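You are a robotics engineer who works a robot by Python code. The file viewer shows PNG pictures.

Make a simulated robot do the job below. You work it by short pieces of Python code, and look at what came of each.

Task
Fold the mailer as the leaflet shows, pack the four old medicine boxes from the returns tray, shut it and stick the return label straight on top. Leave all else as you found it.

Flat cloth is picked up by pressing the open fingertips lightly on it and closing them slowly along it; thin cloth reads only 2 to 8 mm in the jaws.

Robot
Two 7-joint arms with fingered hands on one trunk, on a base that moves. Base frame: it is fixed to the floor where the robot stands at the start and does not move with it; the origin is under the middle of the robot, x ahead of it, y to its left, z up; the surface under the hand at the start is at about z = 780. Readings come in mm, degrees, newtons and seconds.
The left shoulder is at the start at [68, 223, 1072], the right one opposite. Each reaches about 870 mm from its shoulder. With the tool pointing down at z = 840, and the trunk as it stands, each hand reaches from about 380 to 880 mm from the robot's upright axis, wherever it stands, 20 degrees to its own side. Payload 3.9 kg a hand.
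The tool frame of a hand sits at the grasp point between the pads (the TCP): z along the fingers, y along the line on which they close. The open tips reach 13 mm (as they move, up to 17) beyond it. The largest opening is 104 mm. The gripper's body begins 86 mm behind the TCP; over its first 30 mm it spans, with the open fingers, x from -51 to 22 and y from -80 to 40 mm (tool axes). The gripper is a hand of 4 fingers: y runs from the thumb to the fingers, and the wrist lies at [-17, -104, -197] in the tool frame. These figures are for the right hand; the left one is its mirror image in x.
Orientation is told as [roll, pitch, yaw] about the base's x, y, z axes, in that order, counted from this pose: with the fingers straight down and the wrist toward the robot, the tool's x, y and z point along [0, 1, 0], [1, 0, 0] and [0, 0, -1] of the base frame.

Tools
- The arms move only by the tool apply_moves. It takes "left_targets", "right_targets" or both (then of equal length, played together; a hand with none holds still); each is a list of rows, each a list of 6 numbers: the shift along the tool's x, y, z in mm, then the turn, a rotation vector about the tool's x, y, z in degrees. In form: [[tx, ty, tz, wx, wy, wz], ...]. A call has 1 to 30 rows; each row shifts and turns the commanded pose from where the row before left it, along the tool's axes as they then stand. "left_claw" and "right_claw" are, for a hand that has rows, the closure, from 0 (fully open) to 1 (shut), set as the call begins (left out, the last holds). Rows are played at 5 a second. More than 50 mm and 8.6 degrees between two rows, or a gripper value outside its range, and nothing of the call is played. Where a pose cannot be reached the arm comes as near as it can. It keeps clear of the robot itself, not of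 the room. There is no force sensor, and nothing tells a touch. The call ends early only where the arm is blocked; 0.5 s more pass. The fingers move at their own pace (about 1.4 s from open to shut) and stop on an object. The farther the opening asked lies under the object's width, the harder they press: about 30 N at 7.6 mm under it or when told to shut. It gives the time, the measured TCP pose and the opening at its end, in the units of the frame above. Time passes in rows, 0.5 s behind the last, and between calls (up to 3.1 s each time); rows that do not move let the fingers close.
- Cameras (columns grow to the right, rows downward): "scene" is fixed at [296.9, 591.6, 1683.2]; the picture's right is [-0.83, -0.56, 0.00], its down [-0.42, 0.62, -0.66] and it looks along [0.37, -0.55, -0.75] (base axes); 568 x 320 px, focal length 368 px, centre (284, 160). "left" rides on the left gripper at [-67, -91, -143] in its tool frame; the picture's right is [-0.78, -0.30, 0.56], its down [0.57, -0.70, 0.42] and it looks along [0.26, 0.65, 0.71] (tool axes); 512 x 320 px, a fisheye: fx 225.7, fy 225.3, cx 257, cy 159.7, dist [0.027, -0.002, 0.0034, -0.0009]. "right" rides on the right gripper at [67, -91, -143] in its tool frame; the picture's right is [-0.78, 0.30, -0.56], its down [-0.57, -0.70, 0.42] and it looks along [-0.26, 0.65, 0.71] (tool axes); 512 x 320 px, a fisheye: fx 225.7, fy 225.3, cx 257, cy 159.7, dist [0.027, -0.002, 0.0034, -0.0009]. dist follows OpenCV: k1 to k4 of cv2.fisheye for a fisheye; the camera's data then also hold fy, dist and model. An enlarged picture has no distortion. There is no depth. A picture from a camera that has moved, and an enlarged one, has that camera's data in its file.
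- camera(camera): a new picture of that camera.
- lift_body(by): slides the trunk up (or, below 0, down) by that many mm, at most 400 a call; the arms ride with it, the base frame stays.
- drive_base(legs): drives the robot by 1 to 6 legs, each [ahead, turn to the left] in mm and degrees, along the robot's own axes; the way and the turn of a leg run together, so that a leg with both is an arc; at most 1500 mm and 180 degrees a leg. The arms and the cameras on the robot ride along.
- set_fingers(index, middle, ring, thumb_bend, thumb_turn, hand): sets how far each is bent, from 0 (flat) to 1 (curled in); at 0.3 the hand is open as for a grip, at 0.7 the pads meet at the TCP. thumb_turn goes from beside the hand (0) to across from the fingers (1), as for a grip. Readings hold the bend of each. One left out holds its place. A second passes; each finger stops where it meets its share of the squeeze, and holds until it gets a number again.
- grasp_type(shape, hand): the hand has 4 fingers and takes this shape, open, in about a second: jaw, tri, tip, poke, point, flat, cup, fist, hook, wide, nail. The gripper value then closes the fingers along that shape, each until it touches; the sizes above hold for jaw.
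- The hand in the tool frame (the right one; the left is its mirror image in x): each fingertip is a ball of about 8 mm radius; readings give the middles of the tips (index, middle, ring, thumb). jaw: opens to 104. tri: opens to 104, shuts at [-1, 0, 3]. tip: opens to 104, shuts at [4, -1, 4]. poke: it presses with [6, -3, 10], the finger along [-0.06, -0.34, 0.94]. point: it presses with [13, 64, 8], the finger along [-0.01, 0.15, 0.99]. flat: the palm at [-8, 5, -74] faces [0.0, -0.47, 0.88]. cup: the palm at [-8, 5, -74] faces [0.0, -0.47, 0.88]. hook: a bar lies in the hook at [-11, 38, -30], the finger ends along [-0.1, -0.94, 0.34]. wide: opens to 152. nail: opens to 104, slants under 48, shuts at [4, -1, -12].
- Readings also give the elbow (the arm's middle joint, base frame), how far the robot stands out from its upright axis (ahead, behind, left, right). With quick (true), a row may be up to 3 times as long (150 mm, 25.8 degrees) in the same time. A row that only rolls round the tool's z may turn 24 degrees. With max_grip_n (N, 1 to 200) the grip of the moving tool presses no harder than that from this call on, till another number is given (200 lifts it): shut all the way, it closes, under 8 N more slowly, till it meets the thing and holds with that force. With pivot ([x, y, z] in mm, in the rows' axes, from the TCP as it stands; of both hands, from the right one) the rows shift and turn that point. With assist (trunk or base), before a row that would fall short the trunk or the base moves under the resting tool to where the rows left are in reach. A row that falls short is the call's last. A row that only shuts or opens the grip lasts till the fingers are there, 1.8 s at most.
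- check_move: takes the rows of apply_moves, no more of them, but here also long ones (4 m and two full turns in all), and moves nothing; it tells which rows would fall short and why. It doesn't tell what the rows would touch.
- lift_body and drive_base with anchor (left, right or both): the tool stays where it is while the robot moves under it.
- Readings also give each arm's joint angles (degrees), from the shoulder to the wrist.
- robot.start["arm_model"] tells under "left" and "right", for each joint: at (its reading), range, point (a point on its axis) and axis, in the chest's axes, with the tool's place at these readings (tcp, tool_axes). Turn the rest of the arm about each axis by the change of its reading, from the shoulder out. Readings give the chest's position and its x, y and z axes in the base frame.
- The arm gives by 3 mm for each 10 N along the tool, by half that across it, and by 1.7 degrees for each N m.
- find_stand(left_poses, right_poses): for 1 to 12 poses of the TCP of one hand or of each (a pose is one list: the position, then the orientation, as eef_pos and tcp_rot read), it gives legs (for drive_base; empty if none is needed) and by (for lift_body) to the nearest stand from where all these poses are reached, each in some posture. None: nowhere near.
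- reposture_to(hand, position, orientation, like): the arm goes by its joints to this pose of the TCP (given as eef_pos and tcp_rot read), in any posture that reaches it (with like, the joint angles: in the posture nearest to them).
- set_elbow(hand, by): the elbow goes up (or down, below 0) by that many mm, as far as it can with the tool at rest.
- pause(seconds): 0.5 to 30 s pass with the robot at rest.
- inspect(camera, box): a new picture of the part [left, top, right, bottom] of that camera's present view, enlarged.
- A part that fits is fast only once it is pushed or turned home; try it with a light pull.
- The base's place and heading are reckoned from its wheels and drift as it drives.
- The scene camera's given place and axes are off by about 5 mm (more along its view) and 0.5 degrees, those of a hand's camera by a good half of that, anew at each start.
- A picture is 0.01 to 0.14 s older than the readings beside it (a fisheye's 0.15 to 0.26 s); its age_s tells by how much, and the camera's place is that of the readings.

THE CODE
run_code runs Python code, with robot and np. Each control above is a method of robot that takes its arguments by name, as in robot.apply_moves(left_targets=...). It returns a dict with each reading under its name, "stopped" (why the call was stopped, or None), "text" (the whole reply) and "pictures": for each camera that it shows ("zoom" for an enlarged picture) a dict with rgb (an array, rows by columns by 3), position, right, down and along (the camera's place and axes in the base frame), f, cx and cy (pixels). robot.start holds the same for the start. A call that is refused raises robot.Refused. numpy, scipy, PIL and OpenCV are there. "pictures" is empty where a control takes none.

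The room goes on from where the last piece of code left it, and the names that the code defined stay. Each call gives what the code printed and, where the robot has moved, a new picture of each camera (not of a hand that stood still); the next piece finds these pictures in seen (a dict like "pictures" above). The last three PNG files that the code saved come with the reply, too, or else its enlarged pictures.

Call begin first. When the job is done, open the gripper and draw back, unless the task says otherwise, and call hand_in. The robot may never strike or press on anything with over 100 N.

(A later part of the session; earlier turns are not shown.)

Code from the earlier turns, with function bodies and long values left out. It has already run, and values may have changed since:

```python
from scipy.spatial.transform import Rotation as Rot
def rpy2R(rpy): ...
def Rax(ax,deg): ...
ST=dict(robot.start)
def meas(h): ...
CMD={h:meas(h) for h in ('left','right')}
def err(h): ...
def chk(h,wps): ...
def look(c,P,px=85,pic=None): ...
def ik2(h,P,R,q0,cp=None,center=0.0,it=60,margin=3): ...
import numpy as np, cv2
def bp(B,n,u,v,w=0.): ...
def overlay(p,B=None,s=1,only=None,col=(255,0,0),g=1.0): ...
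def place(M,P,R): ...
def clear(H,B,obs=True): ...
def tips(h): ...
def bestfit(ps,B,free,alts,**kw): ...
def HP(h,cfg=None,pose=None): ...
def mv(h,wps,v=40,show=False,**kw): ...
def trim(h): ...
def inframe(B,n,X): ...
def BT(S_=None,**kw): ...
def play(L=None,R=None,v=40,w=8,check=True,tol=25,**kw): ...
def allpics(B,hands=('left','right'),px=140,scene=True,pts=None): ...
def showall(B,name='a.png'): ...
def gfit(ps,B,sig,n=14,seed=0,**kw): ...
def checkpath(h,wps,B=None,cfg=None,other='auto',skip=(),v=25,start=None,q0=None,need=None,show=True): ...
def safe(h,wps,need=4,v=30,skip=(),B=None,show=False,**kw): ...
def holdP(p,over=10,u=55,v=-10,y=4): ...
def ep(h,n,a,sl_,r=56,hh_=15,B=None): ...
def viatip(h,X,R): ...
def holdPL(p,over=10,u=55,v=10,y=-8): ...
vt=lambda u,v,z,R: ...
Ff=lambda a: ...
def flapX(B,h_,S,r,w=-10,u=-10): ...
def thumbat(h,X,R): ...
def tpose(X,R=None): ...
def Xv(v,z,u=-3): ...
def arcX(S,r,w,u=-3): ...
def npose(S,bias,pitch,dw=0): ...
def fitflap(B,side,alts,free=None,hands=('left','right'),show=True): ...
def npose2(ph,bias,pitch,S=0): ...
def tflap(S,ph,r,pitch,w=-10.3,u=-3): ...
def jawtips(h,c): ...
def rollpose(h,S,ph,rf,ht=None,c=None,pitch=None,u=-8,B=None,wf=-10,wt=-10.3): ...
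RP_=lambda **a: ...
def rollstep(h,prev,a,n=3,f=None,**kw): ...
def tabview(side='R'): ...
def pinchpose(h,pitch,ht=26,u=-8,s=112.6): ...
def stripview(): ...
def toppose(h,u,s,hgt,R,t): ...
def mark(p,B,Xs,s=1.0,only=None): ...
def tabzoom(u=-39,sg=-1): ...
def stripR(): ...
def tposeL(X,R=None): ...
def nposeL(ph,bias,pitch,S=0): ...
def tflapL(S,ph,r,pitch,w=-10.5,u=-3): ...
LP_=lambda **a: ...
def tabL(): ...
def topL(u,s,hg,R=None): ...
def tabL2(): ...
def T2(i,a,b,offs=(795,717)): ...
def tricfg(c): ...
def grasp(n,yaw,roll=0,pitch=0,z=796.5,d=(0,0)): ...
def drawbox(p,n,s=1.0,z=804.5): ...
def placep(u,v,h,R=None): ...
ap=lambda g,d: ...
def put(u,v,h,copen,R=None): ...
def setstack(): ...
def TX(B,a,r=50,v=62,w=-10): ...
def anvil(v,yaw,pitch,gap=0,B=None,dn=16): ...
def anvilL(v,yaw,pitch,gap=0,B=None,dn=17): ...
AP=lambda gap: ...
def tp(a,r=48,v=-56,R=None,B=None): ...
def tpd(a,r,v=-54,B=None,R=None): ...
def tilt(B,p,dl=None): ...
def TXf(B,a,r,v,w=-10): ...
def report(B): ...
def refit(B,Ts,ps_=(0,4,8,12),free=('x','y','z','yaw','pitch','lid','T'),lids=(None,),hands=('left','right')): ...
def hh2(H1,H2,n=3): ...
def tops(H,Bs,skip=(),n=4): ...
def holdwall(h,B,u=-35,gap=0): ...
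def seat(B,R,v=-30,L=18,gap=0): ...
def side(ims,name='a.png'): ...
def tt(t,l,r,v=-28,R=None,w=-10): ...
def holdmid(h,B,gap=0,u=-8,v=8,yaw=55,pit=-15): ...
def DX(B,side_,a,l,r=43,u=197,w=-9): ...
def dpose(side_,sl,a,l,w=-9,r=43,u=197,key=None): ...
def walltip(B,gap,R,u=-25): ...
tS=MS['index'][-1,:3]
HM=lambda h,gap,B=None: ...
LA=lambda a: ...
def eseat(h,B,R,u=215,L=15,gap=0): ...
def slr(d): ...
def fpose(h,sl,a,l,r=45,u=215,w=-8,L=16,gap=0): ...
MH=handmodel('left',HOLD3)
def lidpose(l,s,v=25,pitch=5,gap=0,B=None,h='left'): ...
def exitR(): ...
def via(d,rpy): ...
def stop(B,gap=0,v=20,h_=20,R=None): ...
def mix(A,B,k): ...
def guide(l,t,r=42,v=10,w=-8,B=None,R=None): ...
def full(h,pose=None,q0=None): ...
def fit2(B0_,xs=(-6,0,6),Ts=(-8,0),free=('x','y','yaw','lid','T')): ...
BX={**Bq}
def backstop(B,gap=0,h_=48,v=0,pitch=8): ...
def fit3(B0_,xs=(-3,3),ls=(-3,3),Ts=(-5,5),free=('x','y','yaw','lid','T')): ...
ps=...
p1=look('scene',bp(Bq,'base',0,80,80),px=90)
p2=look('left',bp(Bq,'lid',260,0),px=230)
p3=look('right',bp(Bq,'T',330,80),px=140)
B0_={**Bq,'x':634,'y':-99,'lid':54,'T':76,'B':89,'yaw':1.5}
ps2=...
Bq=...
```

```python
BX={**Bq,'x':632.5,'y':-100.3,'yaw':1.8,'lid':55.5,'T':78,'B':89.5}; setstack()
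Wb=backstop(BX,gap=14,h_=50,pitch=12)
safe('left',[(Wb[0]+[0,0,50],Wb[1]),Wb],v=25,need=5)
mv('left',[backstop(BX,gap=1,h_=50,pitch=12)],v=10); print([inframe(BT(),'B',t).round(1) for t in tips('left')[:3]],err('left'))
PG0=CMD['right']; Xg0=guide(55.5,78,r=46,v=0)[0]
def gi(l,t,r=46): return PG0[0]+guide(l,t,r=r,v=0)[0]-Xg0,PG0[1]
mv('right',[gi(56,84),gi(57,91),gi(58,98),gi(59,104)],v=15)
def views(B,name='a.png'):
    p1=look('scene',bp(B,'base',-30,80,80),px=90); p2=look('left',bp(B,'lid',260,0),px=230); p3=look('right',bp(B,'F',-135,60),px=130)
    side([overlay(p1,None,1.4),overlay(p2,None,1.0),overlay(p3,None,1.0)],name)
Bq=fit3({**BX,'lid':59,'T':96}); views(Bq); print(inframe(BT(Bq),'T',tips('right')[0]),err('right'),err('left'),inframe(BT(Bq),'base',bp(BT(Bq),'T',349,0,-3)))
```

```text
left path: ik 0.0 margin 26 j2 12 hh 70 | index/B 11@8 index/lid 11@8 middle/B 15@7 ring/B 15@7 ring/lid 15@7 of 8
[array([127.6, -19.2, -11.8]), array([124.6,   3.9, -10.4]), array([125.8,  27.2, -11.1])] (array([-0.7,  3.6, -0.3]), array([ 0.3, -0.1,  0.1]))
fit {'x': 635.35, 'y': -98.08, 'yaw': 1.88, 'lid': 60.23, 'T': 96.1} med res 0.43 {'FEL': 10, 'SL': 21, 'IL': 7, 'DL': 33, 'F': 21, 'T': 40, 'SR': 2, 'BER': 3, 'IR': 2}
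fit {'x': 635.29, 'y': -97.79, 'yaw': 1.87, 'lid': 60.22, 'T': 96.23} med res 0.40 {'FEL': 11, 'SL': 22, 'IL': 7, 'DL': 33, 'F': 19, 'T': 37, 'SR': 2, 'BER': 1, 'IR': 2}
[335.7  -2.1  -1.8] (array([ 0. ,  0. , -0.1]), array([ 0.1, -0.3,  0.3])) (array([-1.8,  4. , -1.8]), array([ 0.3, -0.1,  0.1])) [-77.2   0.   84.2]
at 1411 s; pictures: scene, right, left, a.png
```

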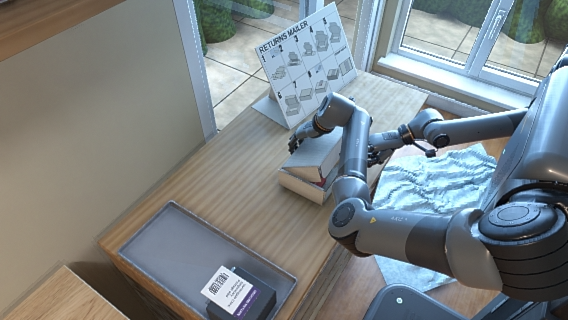

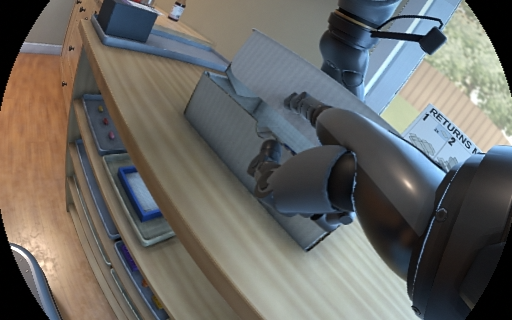

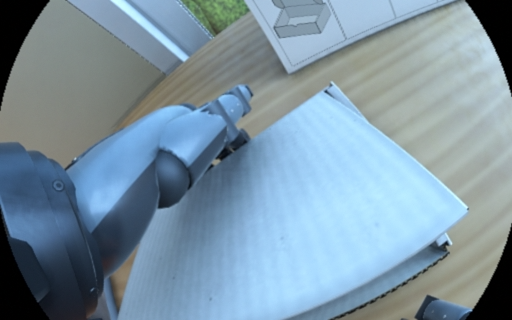

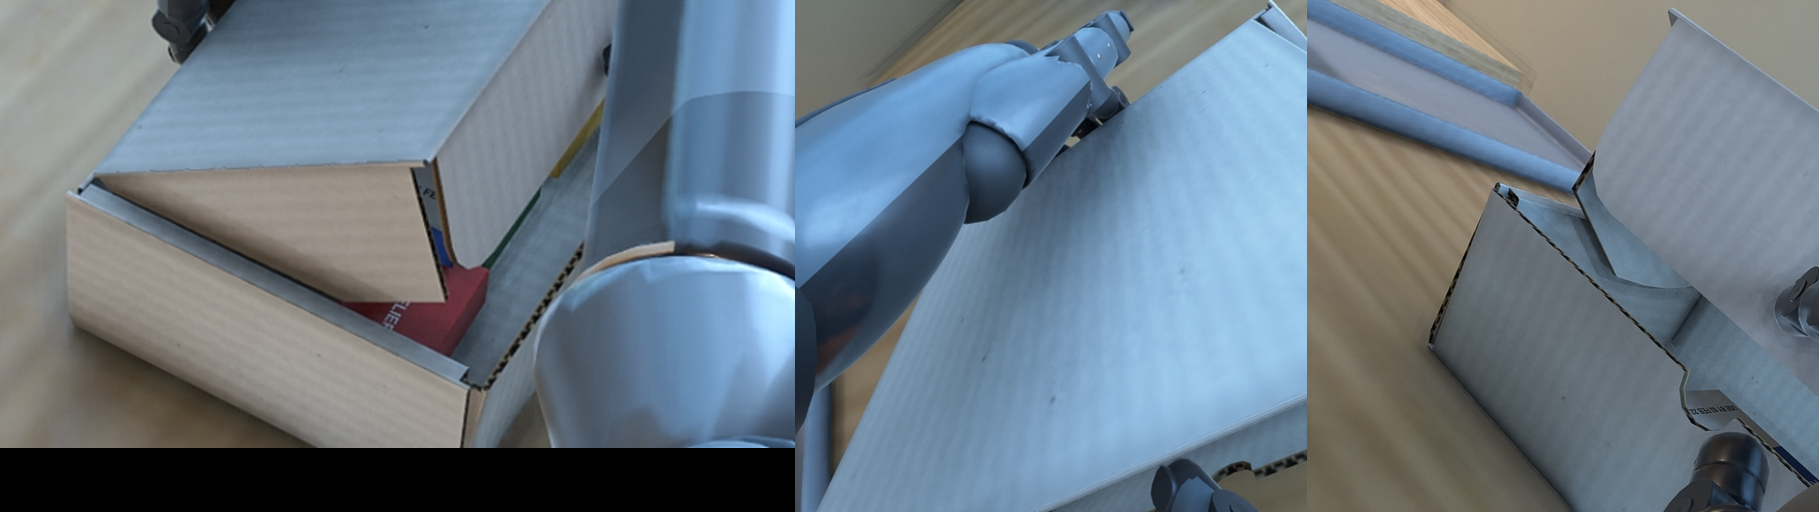

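```python
p1=look('scene',bp(Bq,'base',-50,90,85),px=60); p3=look('right',bp(Bq,'F',-150,70),px=110); p4=look('left',bp(Bq,'F',-140,-70),px=130)
Bq2=bestfit([p1,p3,p4,look('scene',bp(Bq,'base',30,90,70),px=70)],Bq,['x','y','yaw','lid','T','F'],[{'T':t,'lid':l,'F':f} for t in (97,103,109) for l in (58,61) for f in (84,88)],rng=10)
side([overlay(p1,Bq2,1.4),overlay(p3,Bq2,1.0),overlay(p4,Bq2,1.0)])
print(inframe(BT(Bq2),'base',bp(BT(Bq2),'T',349,0,-3)),inframe(BT(Bq2),'base',bp(BT(Bq2),'F',-142.3,50,0)),inframe(BT(Bq2),'base',tips('right')[0]))
```

```text
fit {'x': 634.4, 'y': -97.14, 'yaw': 1.91, 'lid': 59.97, 'T': 111.4, 'F': 85.89} med res 0.36 {'FEL': 12, 'DL': 43, 'F': 21, 'T': 20, 'SL': 21, 'IL': 4, 'FER': 2, 'SR': 2, 'IR': 3}
[-61.6  -0.   79.6] [-78.2  50.   66.9] [-69.8  -2.7  95.8]
at 1411 s; pictures: a.png
```

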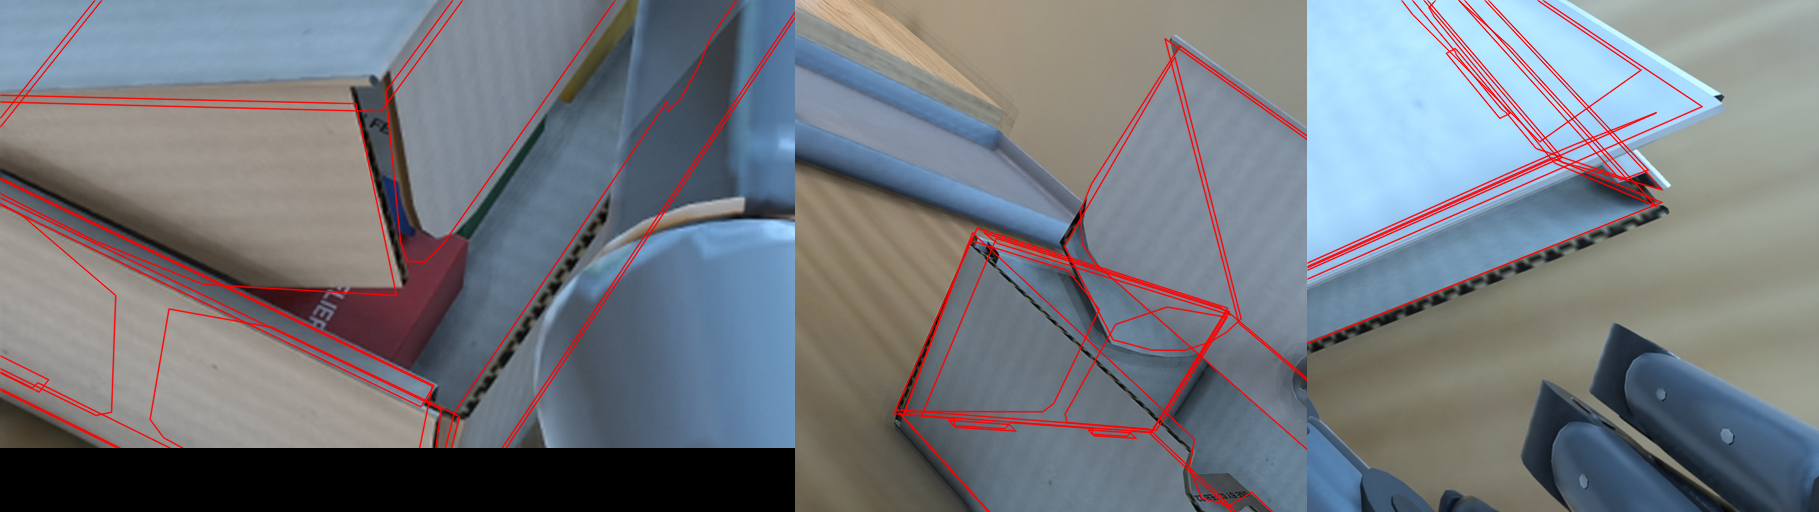

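```python
BX={**Bq2,'lid':58,'T':107}; setstack()
Rz=Rax('z',BX['yaw']); Pc=CMD['right']
mv('right',[(Pc[0]+Rz@d,Pc[1]) for d in ([-0.8,1.5,-6],[-1.4,3,-12],[-1.8,4.5,-18],[-2,6,-24])],v=12)
B0_={**BX,'lid':67}
p1=look('scene',bp(B0_,'base',-50,90,75),px=60); p3=look('right',bp(B0_,'F',-140,40),px=130); p4=look('left',bp(B0_,'F',-140,-40),px=170)
side([overlay(p1,None,1.4),overlay(p3,None,1.0),overlay(p4,None,1.0)]); print(inframe(BT(),'base',tips('right')[0]),err('right'),ST['right_fingertips'][0])
```

```text
[-73.3   2.8  80.6] (array([-2.4, -1.3,  0. ]), array([ 0. , -0.4,  0.3])) [17.1, 100.0, -31.3]
at 1413 s; pictures: scene, right, a.png
```

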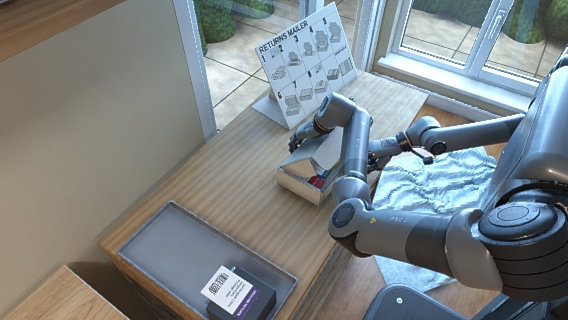

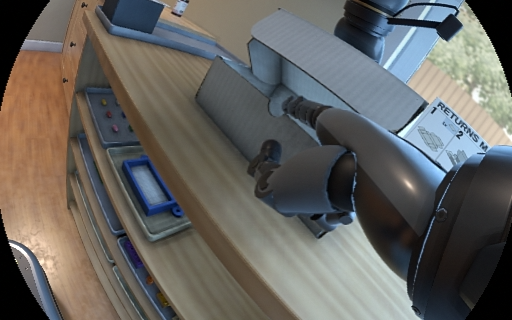

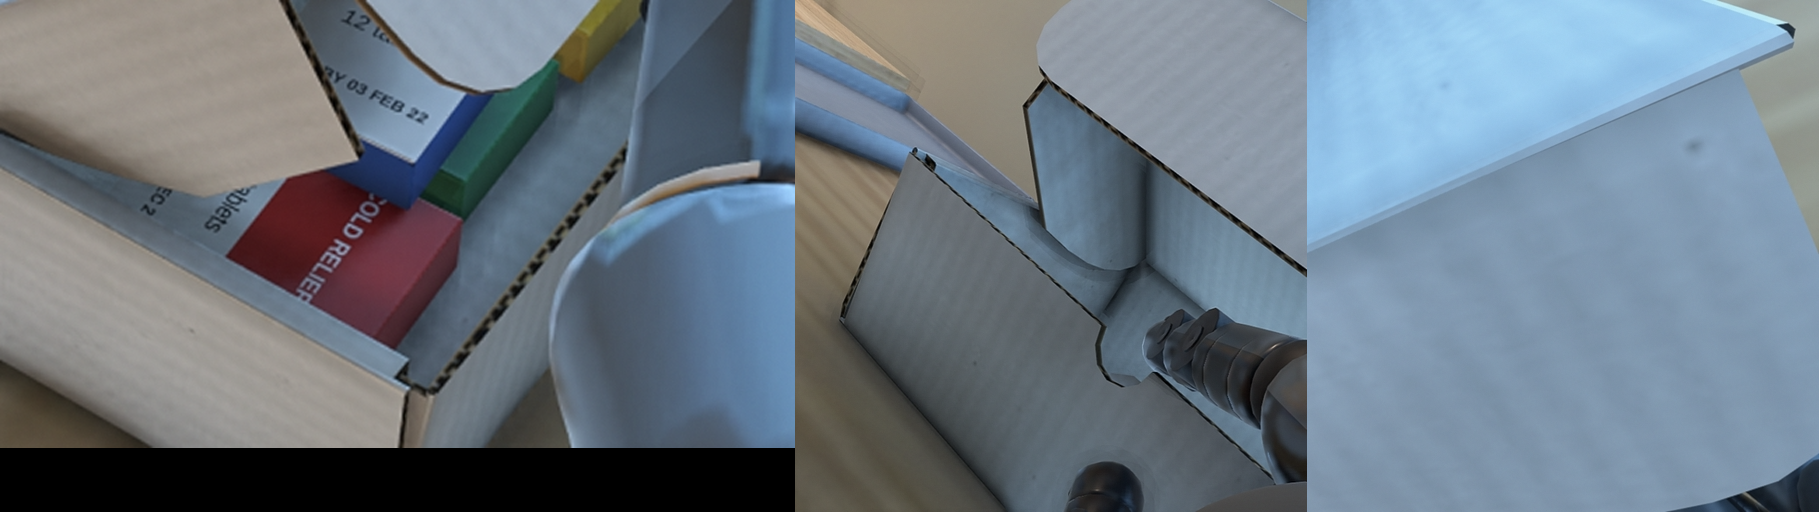

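```python
Pc=CMD['right']
mv('right',[(Pc[0]+Rz@d,Pc[1]) for d in ([-3,0,10],[-20,-5,18],[-50,-20,20])],v=20)
Bq=fit3({**BX,'lid':42,'T':76,'x':633},xs=(-4,2),ls=(-5,0,5),Ts=(-5,5),free=('x','y','yaw','lid','T','F')); showall(Bq)
print([inframe(BT(Bq),'B',t).round(1) for t in tips('left')[:3]],err('left'),tops(HP('left',pose=meas('left')),[BT(Bq)]))
```

```text
fit {'x': 632.04, 'y': -91.87, 'yaw': -1.76, 'lid': 43.87, 'T': 78.81, 'F': 83.35} med res 0.31 {'T': 87, 'FEL': 24, 'SL': 30, 'IL': 14, 'DL': 71, 'BER': 1, 'SR': 1, 'IR': 1, 'F': 44, 'BEL': 3, 'DR': 4}
fit {'x': 632.26, 'y': -91.94, 'yaw': -1.7, 'lid': 43.96, 'T': 78.54, 'F': 83.21} med res 0.34 {'T': 88, 'FEL': 25, 'SL': 30, 'IL': 14, 'DL': 74, 'BER': 1, 'SR': 1, 'IR': 1, 'F': 44, 'BEL': 4, 'DR': 5}
[array([124.8, -21.2, -10.6]), array([123.2,   0.7,  -9. ]), array([124.4,  24. ,  -8.3])] (array([-2.3,  3.7, -1.7]), array([ 0.3, -0.1,  0. ])) [(-2.7, ('index', 'B')), (-2.6, ('index', 'lid')), (-1.6, ('ring', 'B')), (-0.9, ('ring', 'lid'))]
at 1414 s; pictures: scene, right, a.png
```

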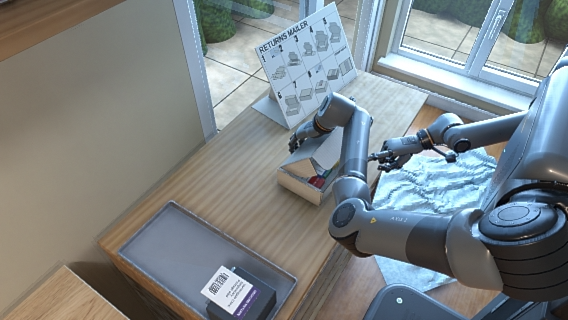

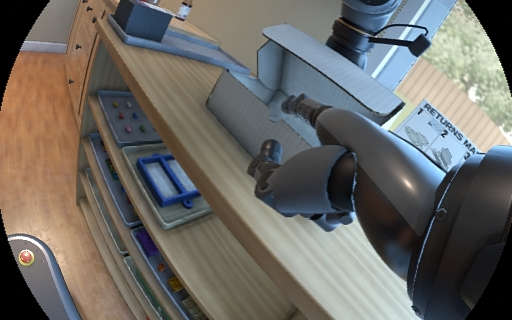

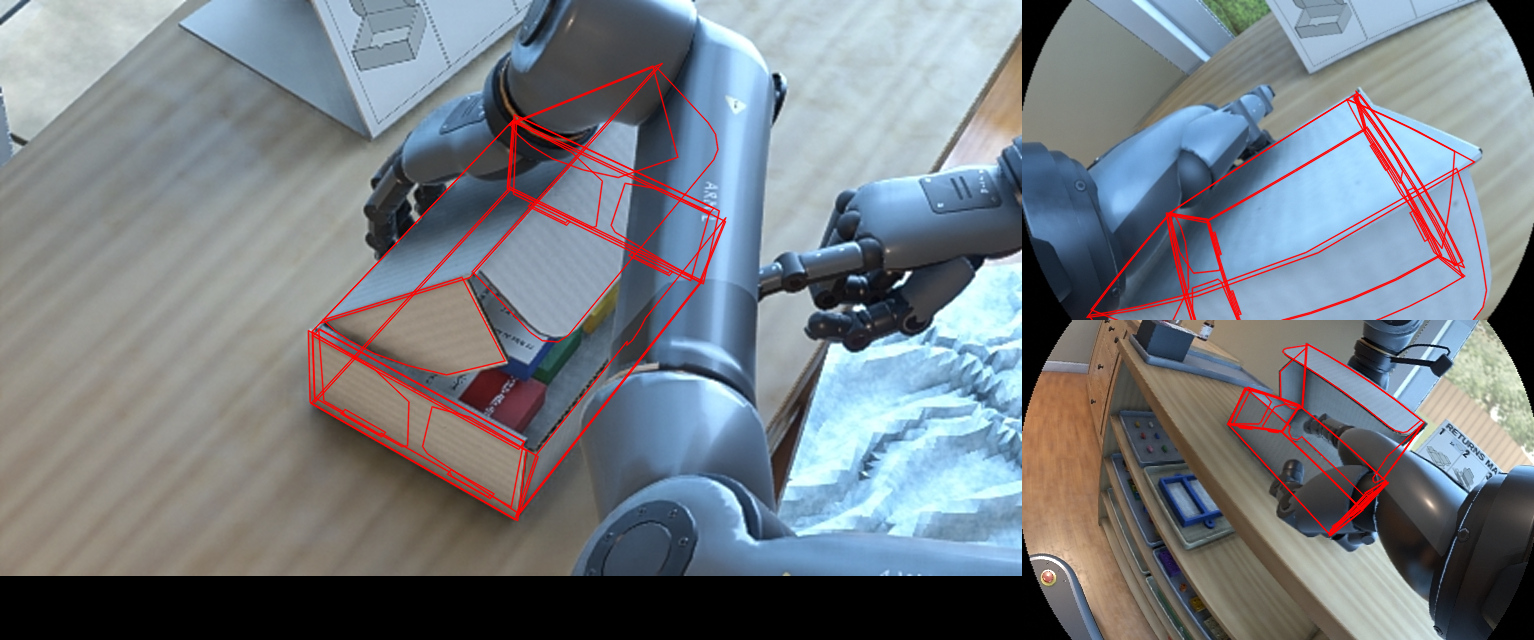

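```python
BX=dict(Bq); setstack()
def bs(B,pitch,h_=50,v=0,yaw=0,gap=0):
    R=Rax('z',B['yaw']+yaw)@rpy2R([-3.5,pitch,0]); P=bp(BT(B),'B',74.3+h_,v,-40)-R@MH['middle'][-1,:3]; ex=Rax('z',B['yaw'])@[1,0,0]
    for k in range(10):
        H=place(MH,P,R); c=clear({f:H[f] for f in('index','middle','ring')},BT(B,lid=90),obs=False); d=min(x for k_,x in c.items() if k_[1]=='B')-gap; P=P-ex*d*0.9
    return P,R
def ceil(H,B,T=104):
    for l in np.arange(40,92,1.0):
        c=clear({k:v for k,v in H.items() if k not in('index','middle','ring')},BT(B,lid=l,T=T),obs=False); d,k=min((float(d),k) for k,d in c.items() if k[1] in('lid','T'))
        if d>0: return l,k
    return 92,k
RG=rpy2R([8,-22,34])
for yaw in (0,-20):
  for h_ in (50,40):
    for pit in (12,0,-10,-20,-28):
        W=bs(BX,pit,h_,yaw=yaw); HL_=full('left',W); l,k=ceil(HP('left',pose=W),BX); lg=min(max(l,50),70)
        q,e,_,_=ik2('left',*W,np.array(ST['left_joint angles']),center=0.0,it=60)
        print(yaw,h_,pit,l,k,np.round(q),hh2(HL_,full('right',guide(lg,104,r=35,v=0)),1))
```

```text
0 50 12 41.0 ('wrist', 'lid') [ 49.   7. -62.  73.  24. -76.  70.] [(52.3, 'wrist', 'index')]
0 50 0 54.0 ('wrist', 'lid') [ 45.   9. -68.  77.   9. -70.  78.] [(28.8, 'wrist', 'index')]
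0 50 -10 65.0 ('wrist', 'lid') [ 42.  10. -73.  76.  -4. -66.  87.] [(26.5, 'wrist', 'index')]
0 50 -20 77.0 ('wrist', 'lid') [ 41.  10. -77.  71. -18. -62.  97.] [(7.7, 'cam', 'middle')]
0 50 -28 86.0 ('wrist', 'lid') [ 40.   9. -80.  65. -30. -59. 107.] [(-16.8, 'cam', 'middle')]
0 40 12 44.0 ('wrist', 'lid') [ 48.   6. -63.  71.  24. -74.  70.] [(43.3, 'arm', 'index')]
0 40 0 57.0 ('wrist', 'lid') [ 45.   9. -69.  75.   9. -68.  79.] [(27.2, 'arm', 'index')]
0 40 -10 68.0 ('wrist', 'lid') [ 43.   9. -73.  73.  -4. -63.  88.] [(27.7, 'arm', 'index')]
0 40 -20 80.0 ('wrist', 'lid') [ 41.   9. -77.  67. -19. -59.  98.] [(4.4, 'cam', 'middle')]
0 40 -28 90.0 ('wrist', 'lid') [ 41.   7. -80.  59. -30. -57. 109.] [(-13.0, 'wrist', 'index')]
-20 50 12 40.0 ('thumb', 'lid') [ 50.  13. -62.  76.  34. -68.  48.] [(61.3, 'cam', 'index')]
-20 50 0 50.0 ('wrist', 'lid') [ 44.  18. -67.  82.  19. -58.  57.] [(25.8, 'cam', 'index')]
-20 50 -10 62.0 ('wrist', 'lid') [ 40.  20. -70.  82.   4. -49.  67.] [(26.8, 'cam', 'index')]
-20 50 -20 74.0 ('wrist', 'lid') [ 36.  20. -71.  78. -16. -40.  80.] [(19.0, 'cam', 'index')]
-20 50 -28 85.0 ('wrist', 'lid') [ 33.  18. -69.  70. -37. -33.  94.] [(4.0, 'cam', 'index')]
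-20 40 12 40.0 ('thumb', 'lid') [ 49.  12. -63.  74.  34. -66.  48.] [(52.8, 'cam', 'index')]
-20 40 0 53.0 ('wrist', 'lid') [ 44.  17. -67.  80.  19. -56.  57.] [(24.3, 'cam', 'index')]
-20 40 -10 65.0 ('wrist', 'lid') [ 41.  19. -70.  79.   4. -47.  67.] [(25.1, 'cam', 'index')]
-20 40 -20 78.0 ('wrist', 'lid') [ 37.  18. -71.  74. -17. -37.  81.] [(9.8, 'cam', 'index')]
-20 40 -28 90.0 ('wrist', 'lid') [ 33.  16. -68.  65. -40. -30.  96.] [(-5.1, 'cam', 'index')]
at 1414 s; pictures: none, as the robot has not moved
```

```python
print(CMD['left'][0],bs(BX,12)[0])
wp=[bs(BX,p_,gap=-0.5) for p_ in (12,8,4,1,-2)]
print(chk('left',wp)[:40]); mv('left',wp,v=10,w=3)
Bq=fit3({**BX,'lid':55,'T':77},xs=(-4,1),ls=(-5,0,5),Ts=(-5,3),free=('x','y','yaw','lid','T')); showall(Bq)
print([inframe(BT(Bq),'B',t).round(1) for t in tips('left')[:3]],err('left'),ST['left_joint angles'])
```

```text
[ 660.4 -110.2  848.3] [ 661.1 -103.5  848.1]
every row is in reach
left fingertips at
fit {'x': 624.96, 'y': -93.08, 'yaw': -3.12, 'lid': 53.14, 'T': 73.97} med res 0.29 {'DL': 47, 'F': 25, 'T': 31, 'FEL': 15, 'BEL': 1, 'SL': 21, 'IL': 8}
fit {'x': 625.17, 'y': -93.06, 'yaw': -3.05, 'lid': 53.32, 'T': 73.25} med res 0.34 {'DL': 49, 'F': 24, 'T': 31, 'FEL': 14, 'BEL': 1, 'SL': 22, 'IL': 8}
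[array([126.9, -15.7, -21.9]), array([124.5,   7. , -23.2]), array([125.8,  30.4, -23.1])] (array([-1.1,  3.2,  0.2]), array([0.4, 0.2, 0.1])) [43.6, 9.5, -68.6, 77.2, 6.2, -69.8, 79.1]
at 1416 s; pictures: scene, left, a.png
```

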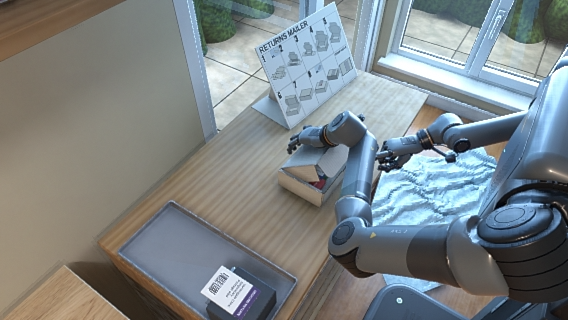

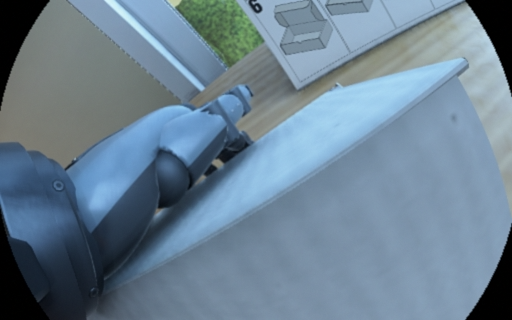

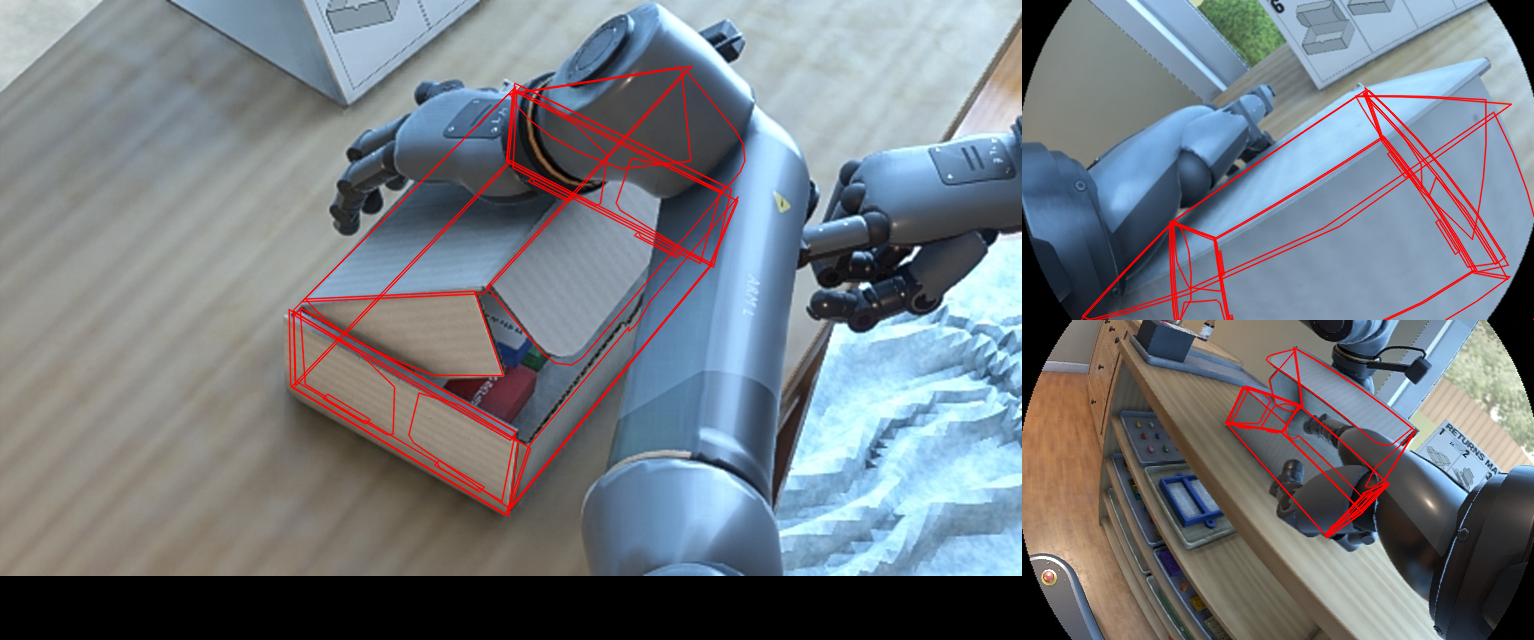

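```python
BX={**BX,'x':630,'y':-92.5,'yaw':-2,'lid':52,'T':76}; setstack()
Pc=CMD['right']; G0=guide(52,76,r=32,w=-22,v=-2)
wpG=[(np.array([Pc[0][0],G0[0][1]-15,G0[0][2]-5]),RG),(G0[0]+[-14,-4,0],RG),G0]
print([hh2(full('right',w),full('left'),1) for w in wpG])
checkpath('right',wpG); print(chk('right',wpG)[:40])
for t in (76,90,104): print(hh2(full('right',guide(53,t,r=32,v=-2,B={**BX,'x':633})),full('left'),2))
```

```text
[[(3.2, 'index', 'arm')], [(-0.9, 'index', 'arm')], [(2.1, 'index', 'arm')]]
right path: ik 0.0 margin 7 j2 65 hh 12 | ring/T 6@5 index/T 12@5 middle/T 14@5 index/lid 30@5 thumb/T 32@5 of 5
every row is in reach
right fingertips a
[(14.7, 'index', 'arm'), (14.7, 'index', 'wrist')]
[(17.2, 'index', 'wrist'), (20.8, 'index', 'arm')]
[(18.4, 'index', 'wrist'), (21.6, 'index', 'palm')]
at 1416 s; pictures: scene
```

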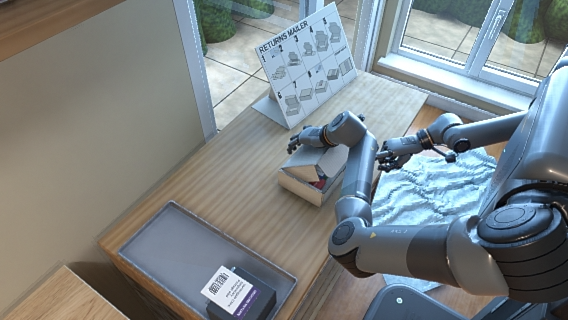

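```python
RG=rpy2R([8,-28,34])
G0=guide(52,76,r=43,w=-17,v=-14); Pc=CMD['right']
wpG=[(np.array([Pc[0][0]+5,G0[0][1]-20,G0[0][2]-6]),RG),(G0[0]+[-14,-8,-3],RG),G0]
print([hh2(full('right',w),full('left'),1) for w in wpG])
checkpath('right',wpG); print(chk('right',wpG)[:40])
for l,t,r in ((52,76,43),(53,90,38),(53,104,34)):
    W=guide(l,t,r=r,v=-14,w=-7,B={**BX,'x':633}); print(hh2(full('right',W),full('left'),2),tops(HP('right',pose=W),[BT(lid=l,T=t,x=633)],n=3))
for pit,l in ((-8,60),(-13,66),(-17,70)):
    W=guide(l,104,r=33,v=-14,w=-7,B={**BX,'x':633}); print(hh2(full('right',W),full('left',bs({**BX,'x':632.3},pit)),2),tops(HP('right',pose=W),[BT(lid=l,T=104,x=633)],n=3))
```

```text
[[(24.7, 'index', 'arm')], [(18.7, 'index', 'arm')], [(16.3, 'index', 'arm')]]
right path: ik 0.0 margin 12 j2 62 hh 27 | index/T 7@3 ring/T 9@3 middle/T 16@3 thumb/T 34@3 index/lid 37@3 of 3
every row is in reach
right fingertips a
[(25.0, 'index', 'arm'), (26.5, 'index', 'wrist')] [(-3.0, ('index', 'T')), (6.7, ('ring', 'T')), (12.6, ('middle', 'T'))]
[(27.6, 'index', 'wrist'), (29.3, 'index', 'palm')] [(-3.0, ('index', 'T')), (5.1, ('ring', 'T')), (11.7, ('middle', 'T'))]
[(25.2, 'index', 'palm'), (26.0, 'index', 'wrist')] [(-3.0, ('index', 'T')), (6.5, ('ring', 'T')), (14.4, ('middle', 'T'))]
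[(25.5, 'index', 'palm'), (25.7, 'index', 'wrist')] [(-3.0, ('index', 'T')), (4.7, ('ring', 'F')), (9.0, ('middle', 'F'))]
[(26.6, 'index', 'wrist'), (27.1, 'index', 'palm')] [(-3.0, ('index', 'T')), (-2.7, ('ring', 'F')), (6.2, ('middle', 'F'))]
[(23.8, 'index', 'cam'), (25.1, 'index', 'wrist')] [(-3.0, ('index', 'T')), (0.1, ('ring', 'F')), (9.0, ('middle', 'F'))]
at 1416 s; pictures: scene
```

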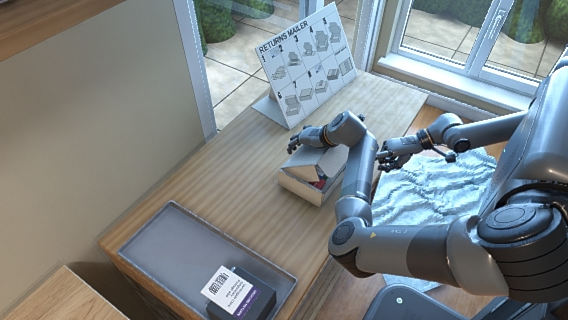

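```python
RG=rpy2R([5,-28,26])
B33={**BX,'x':633}
for pit,l in ((-2,53),(-13,66),(-17,70)):
    W=guide(l,104,r=33,v=-14,w=-7,B=B33); print(hh2(full('right',W),full('left',bs({**BX,'x':632.3},pit)),2),tops(HP('right',pose=W),[BT(lid=l,T=104,x=633)],n=3))
G0=guide(52,76,r=43,w=-17,v=-14)
wpG=[(np.array([Pc[0][0]+2,G0[0][1]-20,G0[0][2]-6]),RG),(G0[0]+[-14,-8,-3],RG),G0]
print([hh2(full('right',w),full('left'),1) for w in wpG])
safe('right',wpG,v=20,need=5); trim('right'); print(ST['right_joint angles'],inframe(BT(),'T',tips('right')[0]))
views(BX)
```

```text
[(24.5, 'index', 'palm'), (25.2, 'index', 'wrist')] [(-3.0, ('index', 'T')), (17.0, ('ring', 'T')), (22.2, ('middle', 'T'))]
[(26.2, 'index', 'wrist'), (27.2, 'index', 'palm')] [(-3.0, ('index', 'T')), (9.1, ('ring', 'F')), (14.6, ('middle', 'F'))]
[(24.6, 'index', 'wrist'), (26.1, 'index', 'palm')] [(-3.0, ('index', 'T')), (11.5, ('ring', 'F')), (14.1, ('index', 'F'))]
[[(22.9, 'index', 'arm')], [(15.6, 'index', 'arm')], [(11.0, 'index', 'arm')]]
right path: ik 0.0 margin 11 j2 51 hh 27 | index/T 7@6 ring/T 18@6 middle/T 24@6 index/lid 37@6 thumb/T 38@6 of 6
[-35.8, 32.7, -20.6, 133.1, 26.2, -22.3, -7.0] [327.8 -15.8 -16.8]
at 1419 s; pictures: scene, right, a.png
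```

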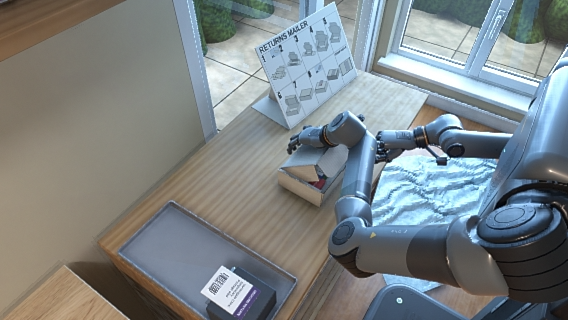

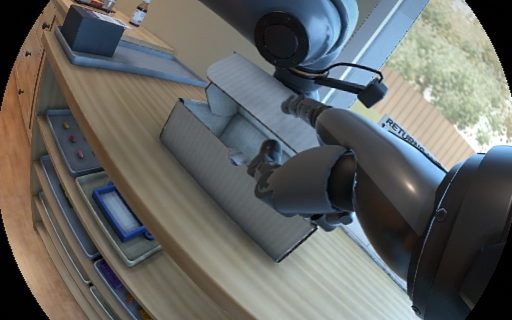

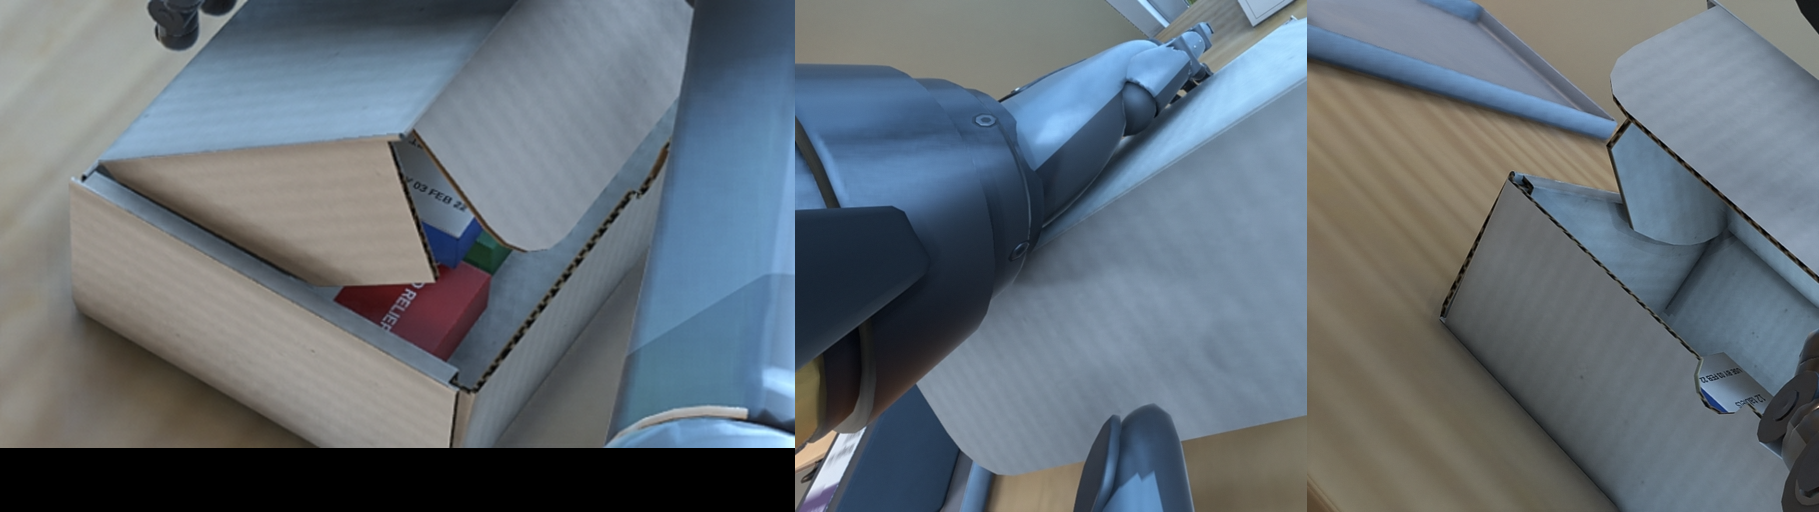

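```python
wp=[guide(52,t,r=r,v=-14,w=-7,B={**BX,'x':x}) for t,r,x in ((76,41,630),(83,37,631),(90,34,632),(97,32,633),(104,31,633.5))]
print([ (w[0]+RG@tS).round() for w in wp])
mv('right',wp,v=12)
B0_={**BX,'x':634,'lid':53,'T':103}
p1=look('scene',bp(B0_,'base',-50,90,85),px=70); p3=look('right',bp(B0_,'F',-150,70),px=120); p4=look('left',bp(B0_,'T',330,-20),px=230)
Bq=bestfit([p1,p3,look('scene',bp(B0_,'base',30,90,70),px=70),look('right',bp(B0_,'F',-100,-90),px=100)],B0_,['x','y','yaw','lid','T'],[{'T':t,'lid':l,'x':x} for t in (95,103,110) for l in (50,54) for x in (631,637)],rng=10)
side([overlay(p1,Bq,1.4),overlay(p3,Bq,1.0),overlay(p4,None,1.0)])
print(inframe(BT(Bq),'T',tips('right')[0]),inframe(BT(Bq),'base',bp(BT(Bq),'T',349,0,-3)),inframe(BT(Bq),'base',tips('right')[0]),err('right'),err('left'),ST['right_fingertips'][0])
```

```text
[array([ 555., -104.,  919.]), array([ 562., -104.,  918.]), array([ 567., -104.,  917.]), array([ 572., -104.,  915.]), array([ 576., -105.,  914.])]
fit {'x': 631.57, 'y': -91.31, 'yaw': -1.4, 'lid': 54.53, 'T': 91.2} med res 0.34 {'F': 21, 'T': 32, 'FEL': 15, 'SL': 9, 'IL': 12, 'DL': 62, 'FER': 1, 'SR': 11, 'IR': 1}
[305.9 -16.1  -3.7] [-79.2  -0.  102.2] [-55.2 -16.1 138. ] (array([ 0.4, -1. ,  0.4]), array([ 0.2, -0.7,  0.2])) (array([1.4, 2.8, 0.7]), array([0.4, 0.6, 0.2])) [17.0, 97.5, -28.8]
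at 1420 s; pictures: scene, right, a.png
```

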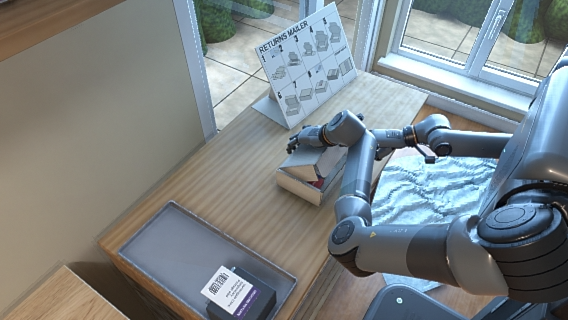

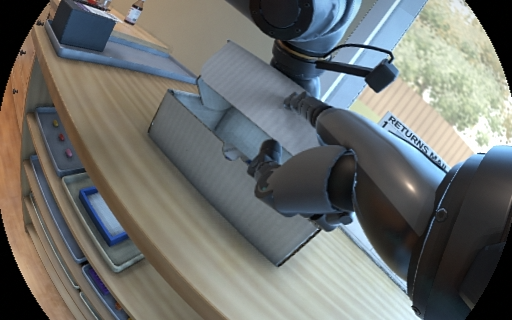

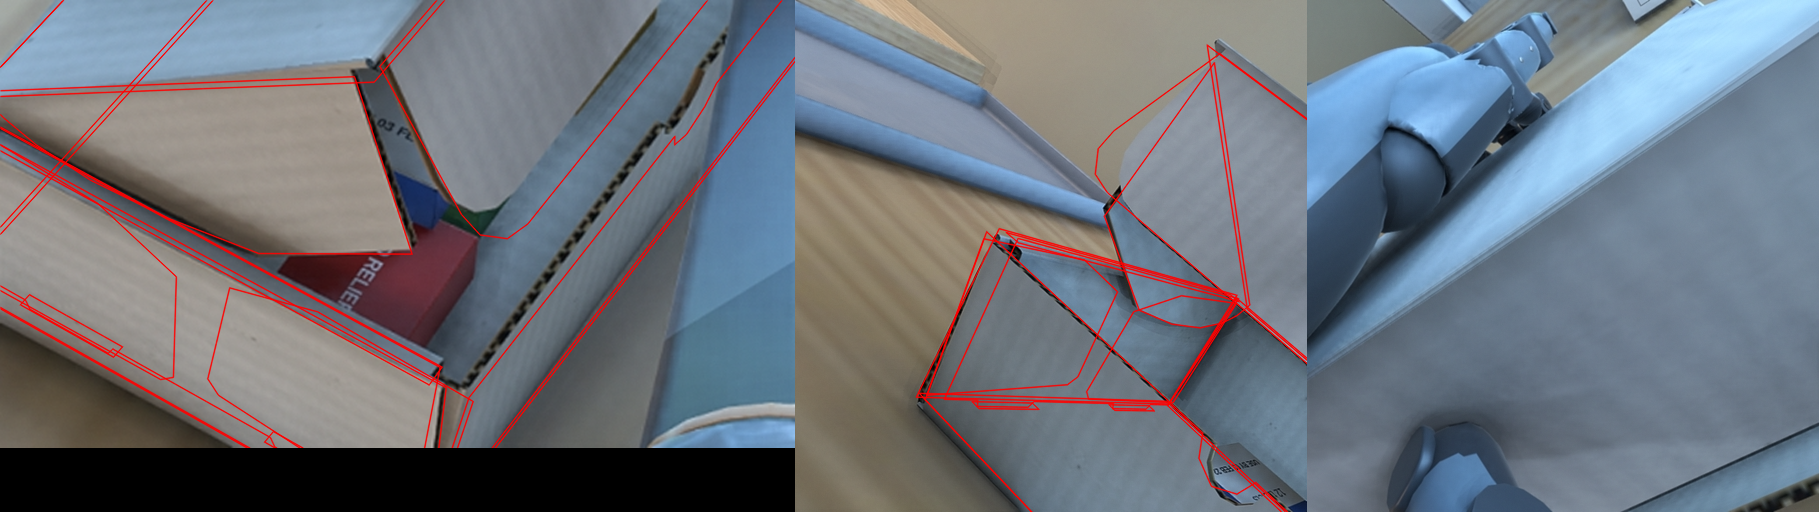

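```python
BX={**BX,'x':633,'y':-91.8,'yaw':-1.5,'lid':52.5,'T':98}; setstack()
Hh=bp(BT(),'lid',142.3,0,0); ay=Rax('z',BX['yaw'])@[0,1,0]
PLs=CMD['left']; PRs=CMD['right']; XRs=PRs[0]+PRs[1]@tS; BLs={**BX,'x':632.26,'y':-91.94,'yaw':-1.7}
def rot(d): return Rot.from_rotvec(-np.radians(d)*ay).as_matrix()
def armL(d): return Hh+rot(d)@(PLs[0]-Hh),rot(d)@PLs[1]
def armR(d,inw=0,dn=0): return Hh+rot(d)@(XRs+[inw,0,-dn]-Hh)-PRs[1]@tS,PRs[1]
print([(d,ceil(HP('left',pose=armL(d)),BX)) for d in (0,9,18)],[hh2(full('right',armR(d,3,5)),full('left',armL(d)),1) for d in (9,18)], tops(HP('left',pose=armL(18)),[BT(lid=72,T=100)]))
play(L=[armL(d) for d in (2,4.5,7,9)],R=[armR(d,i_,n_) for d,i_,n_ in ((2,0.5,1.5),(4.5,1,3),(7,1.5,4.5),(9,2,6))],v=15,w=3,show=False)
def close_views(B,name='a.png'):
    p1=look('scene',bp(B,'base',-60,90,75),px=60); p3=look('right',bp(B,'F',-145,60),px=130); p4=look('left',bp(B,'F',-142,-50),px=200)
    side([overlay(p1,None,1.4),overlay(p3,None,1.0),overlay(p4,None,1.0)],name); return p1,p3,p4
cv=close_views(BX); print(inframe(BT(),'base',tips('right')[0]),err('right'),err('left'),ST['right_fingertips'][0])
```

```text
[(0, (np.float64(56.0), ('wrist', 'lid'))), (9, (np.float64(65.0), ('wrist', 'lid'))), (18, (np.float64(74.0), ('wrist', 'lid')))] [[(21.3, 'index', 'palm')], [(20.0, 'index', 'palm')]] [(-3.6, ('wrist', 'lid')), (-3.0, ('wrist', 'T')), (-2.2, ('palm', 'lid')), (-1.3, ('index', 'B'))]
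[-64.5 -14.2 115.4] (array([-3.1, -0.5, -0.8]), array([ 0.2, -1.1,  0.2])) (array([1.2, 4. , 2.3]), array([0.2, 0.7, 0.4])) [17.3, 101.9, -32.1]
at 1421 s; pictures: scene, right, left, a.png
```

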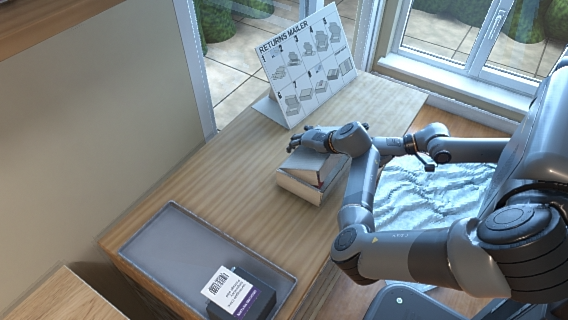

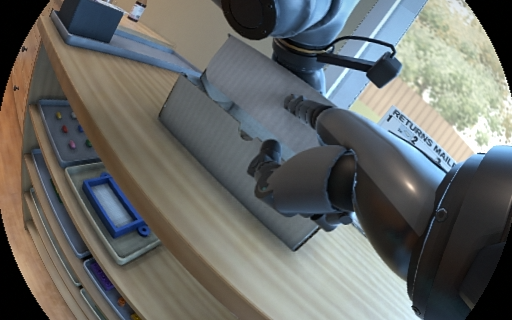

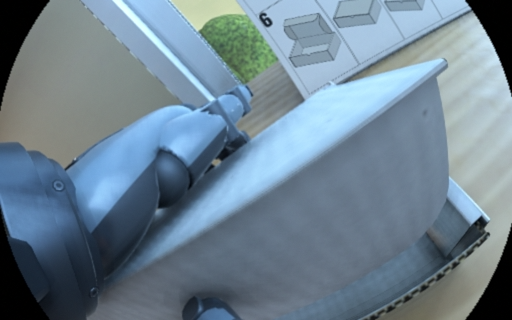

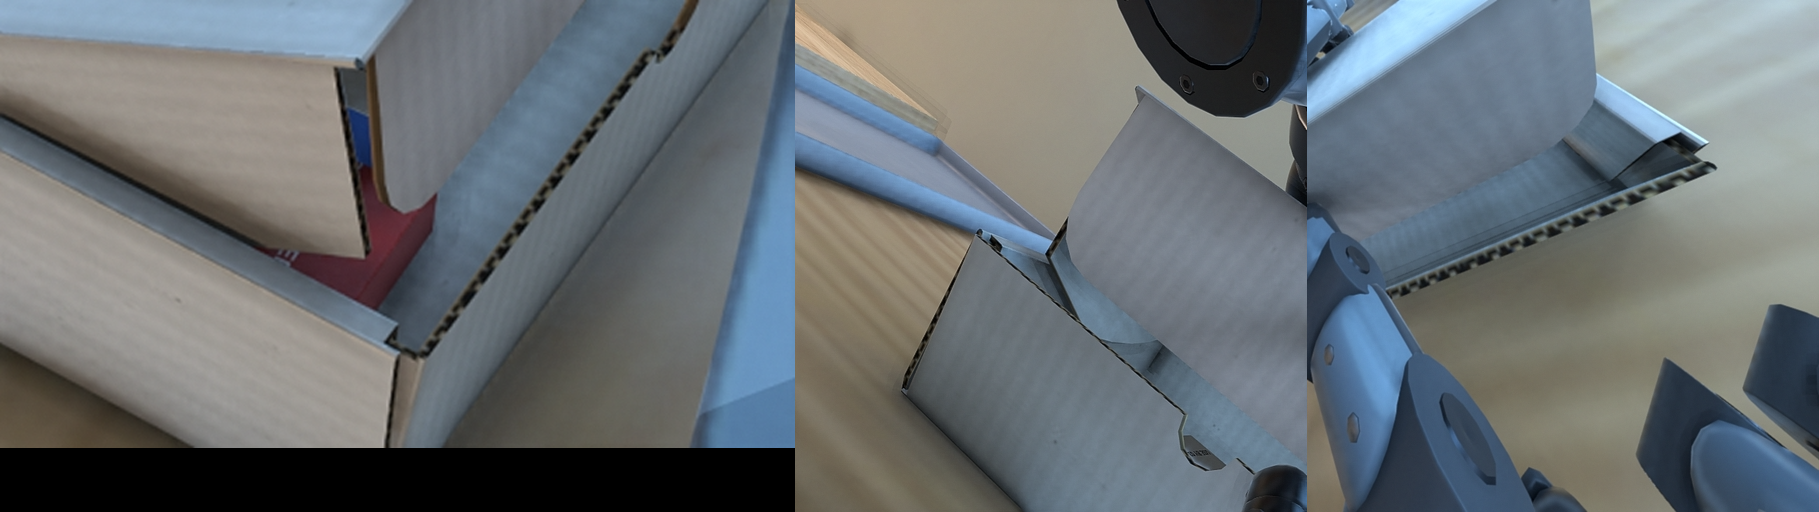

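```python
ds=(11,13,15,17,19,20.5)
print([hh2(full('right',armR(d,1.5,5)),full('left',armL(d)),1) for d in ds[-2:]], tops(HP('right',pose=armR(20.5,1.5,5)),[BT(lid=72,T=104)]))
play(L=[armL(d) for d in ds],R=[armR(d,2-(d-9)*0.08,6-(d-9)*0.15) for d in ds],v=15,w=3,show=False)
cv=close_views(BX); print(inframe(BT(),'base',tips('right')[0]),err('right'),err('left'),ST['right_fingertips'][0])
```

```text
[[(20.8, 'index', 'palm')], [(19.5, 'middle', 'cam')]] [(-6.5, ('index', 'T')), (8.7, ('index', 'F')), (10.4, ('ring', 'F')), (15.9, ('middle', 'F'))]
[-67.6 -16.2  77.3] (array([ 1.6, -0.8,  0.9]), array([ 0.2, -0.9, -0. ])) (array([0.3, 1.7, 2.9]), array([0.3, 0.1, 0.2])) [15.9, 93.5, -22.0]
at 1423 s; pictures: scene, right, left, a.png
```

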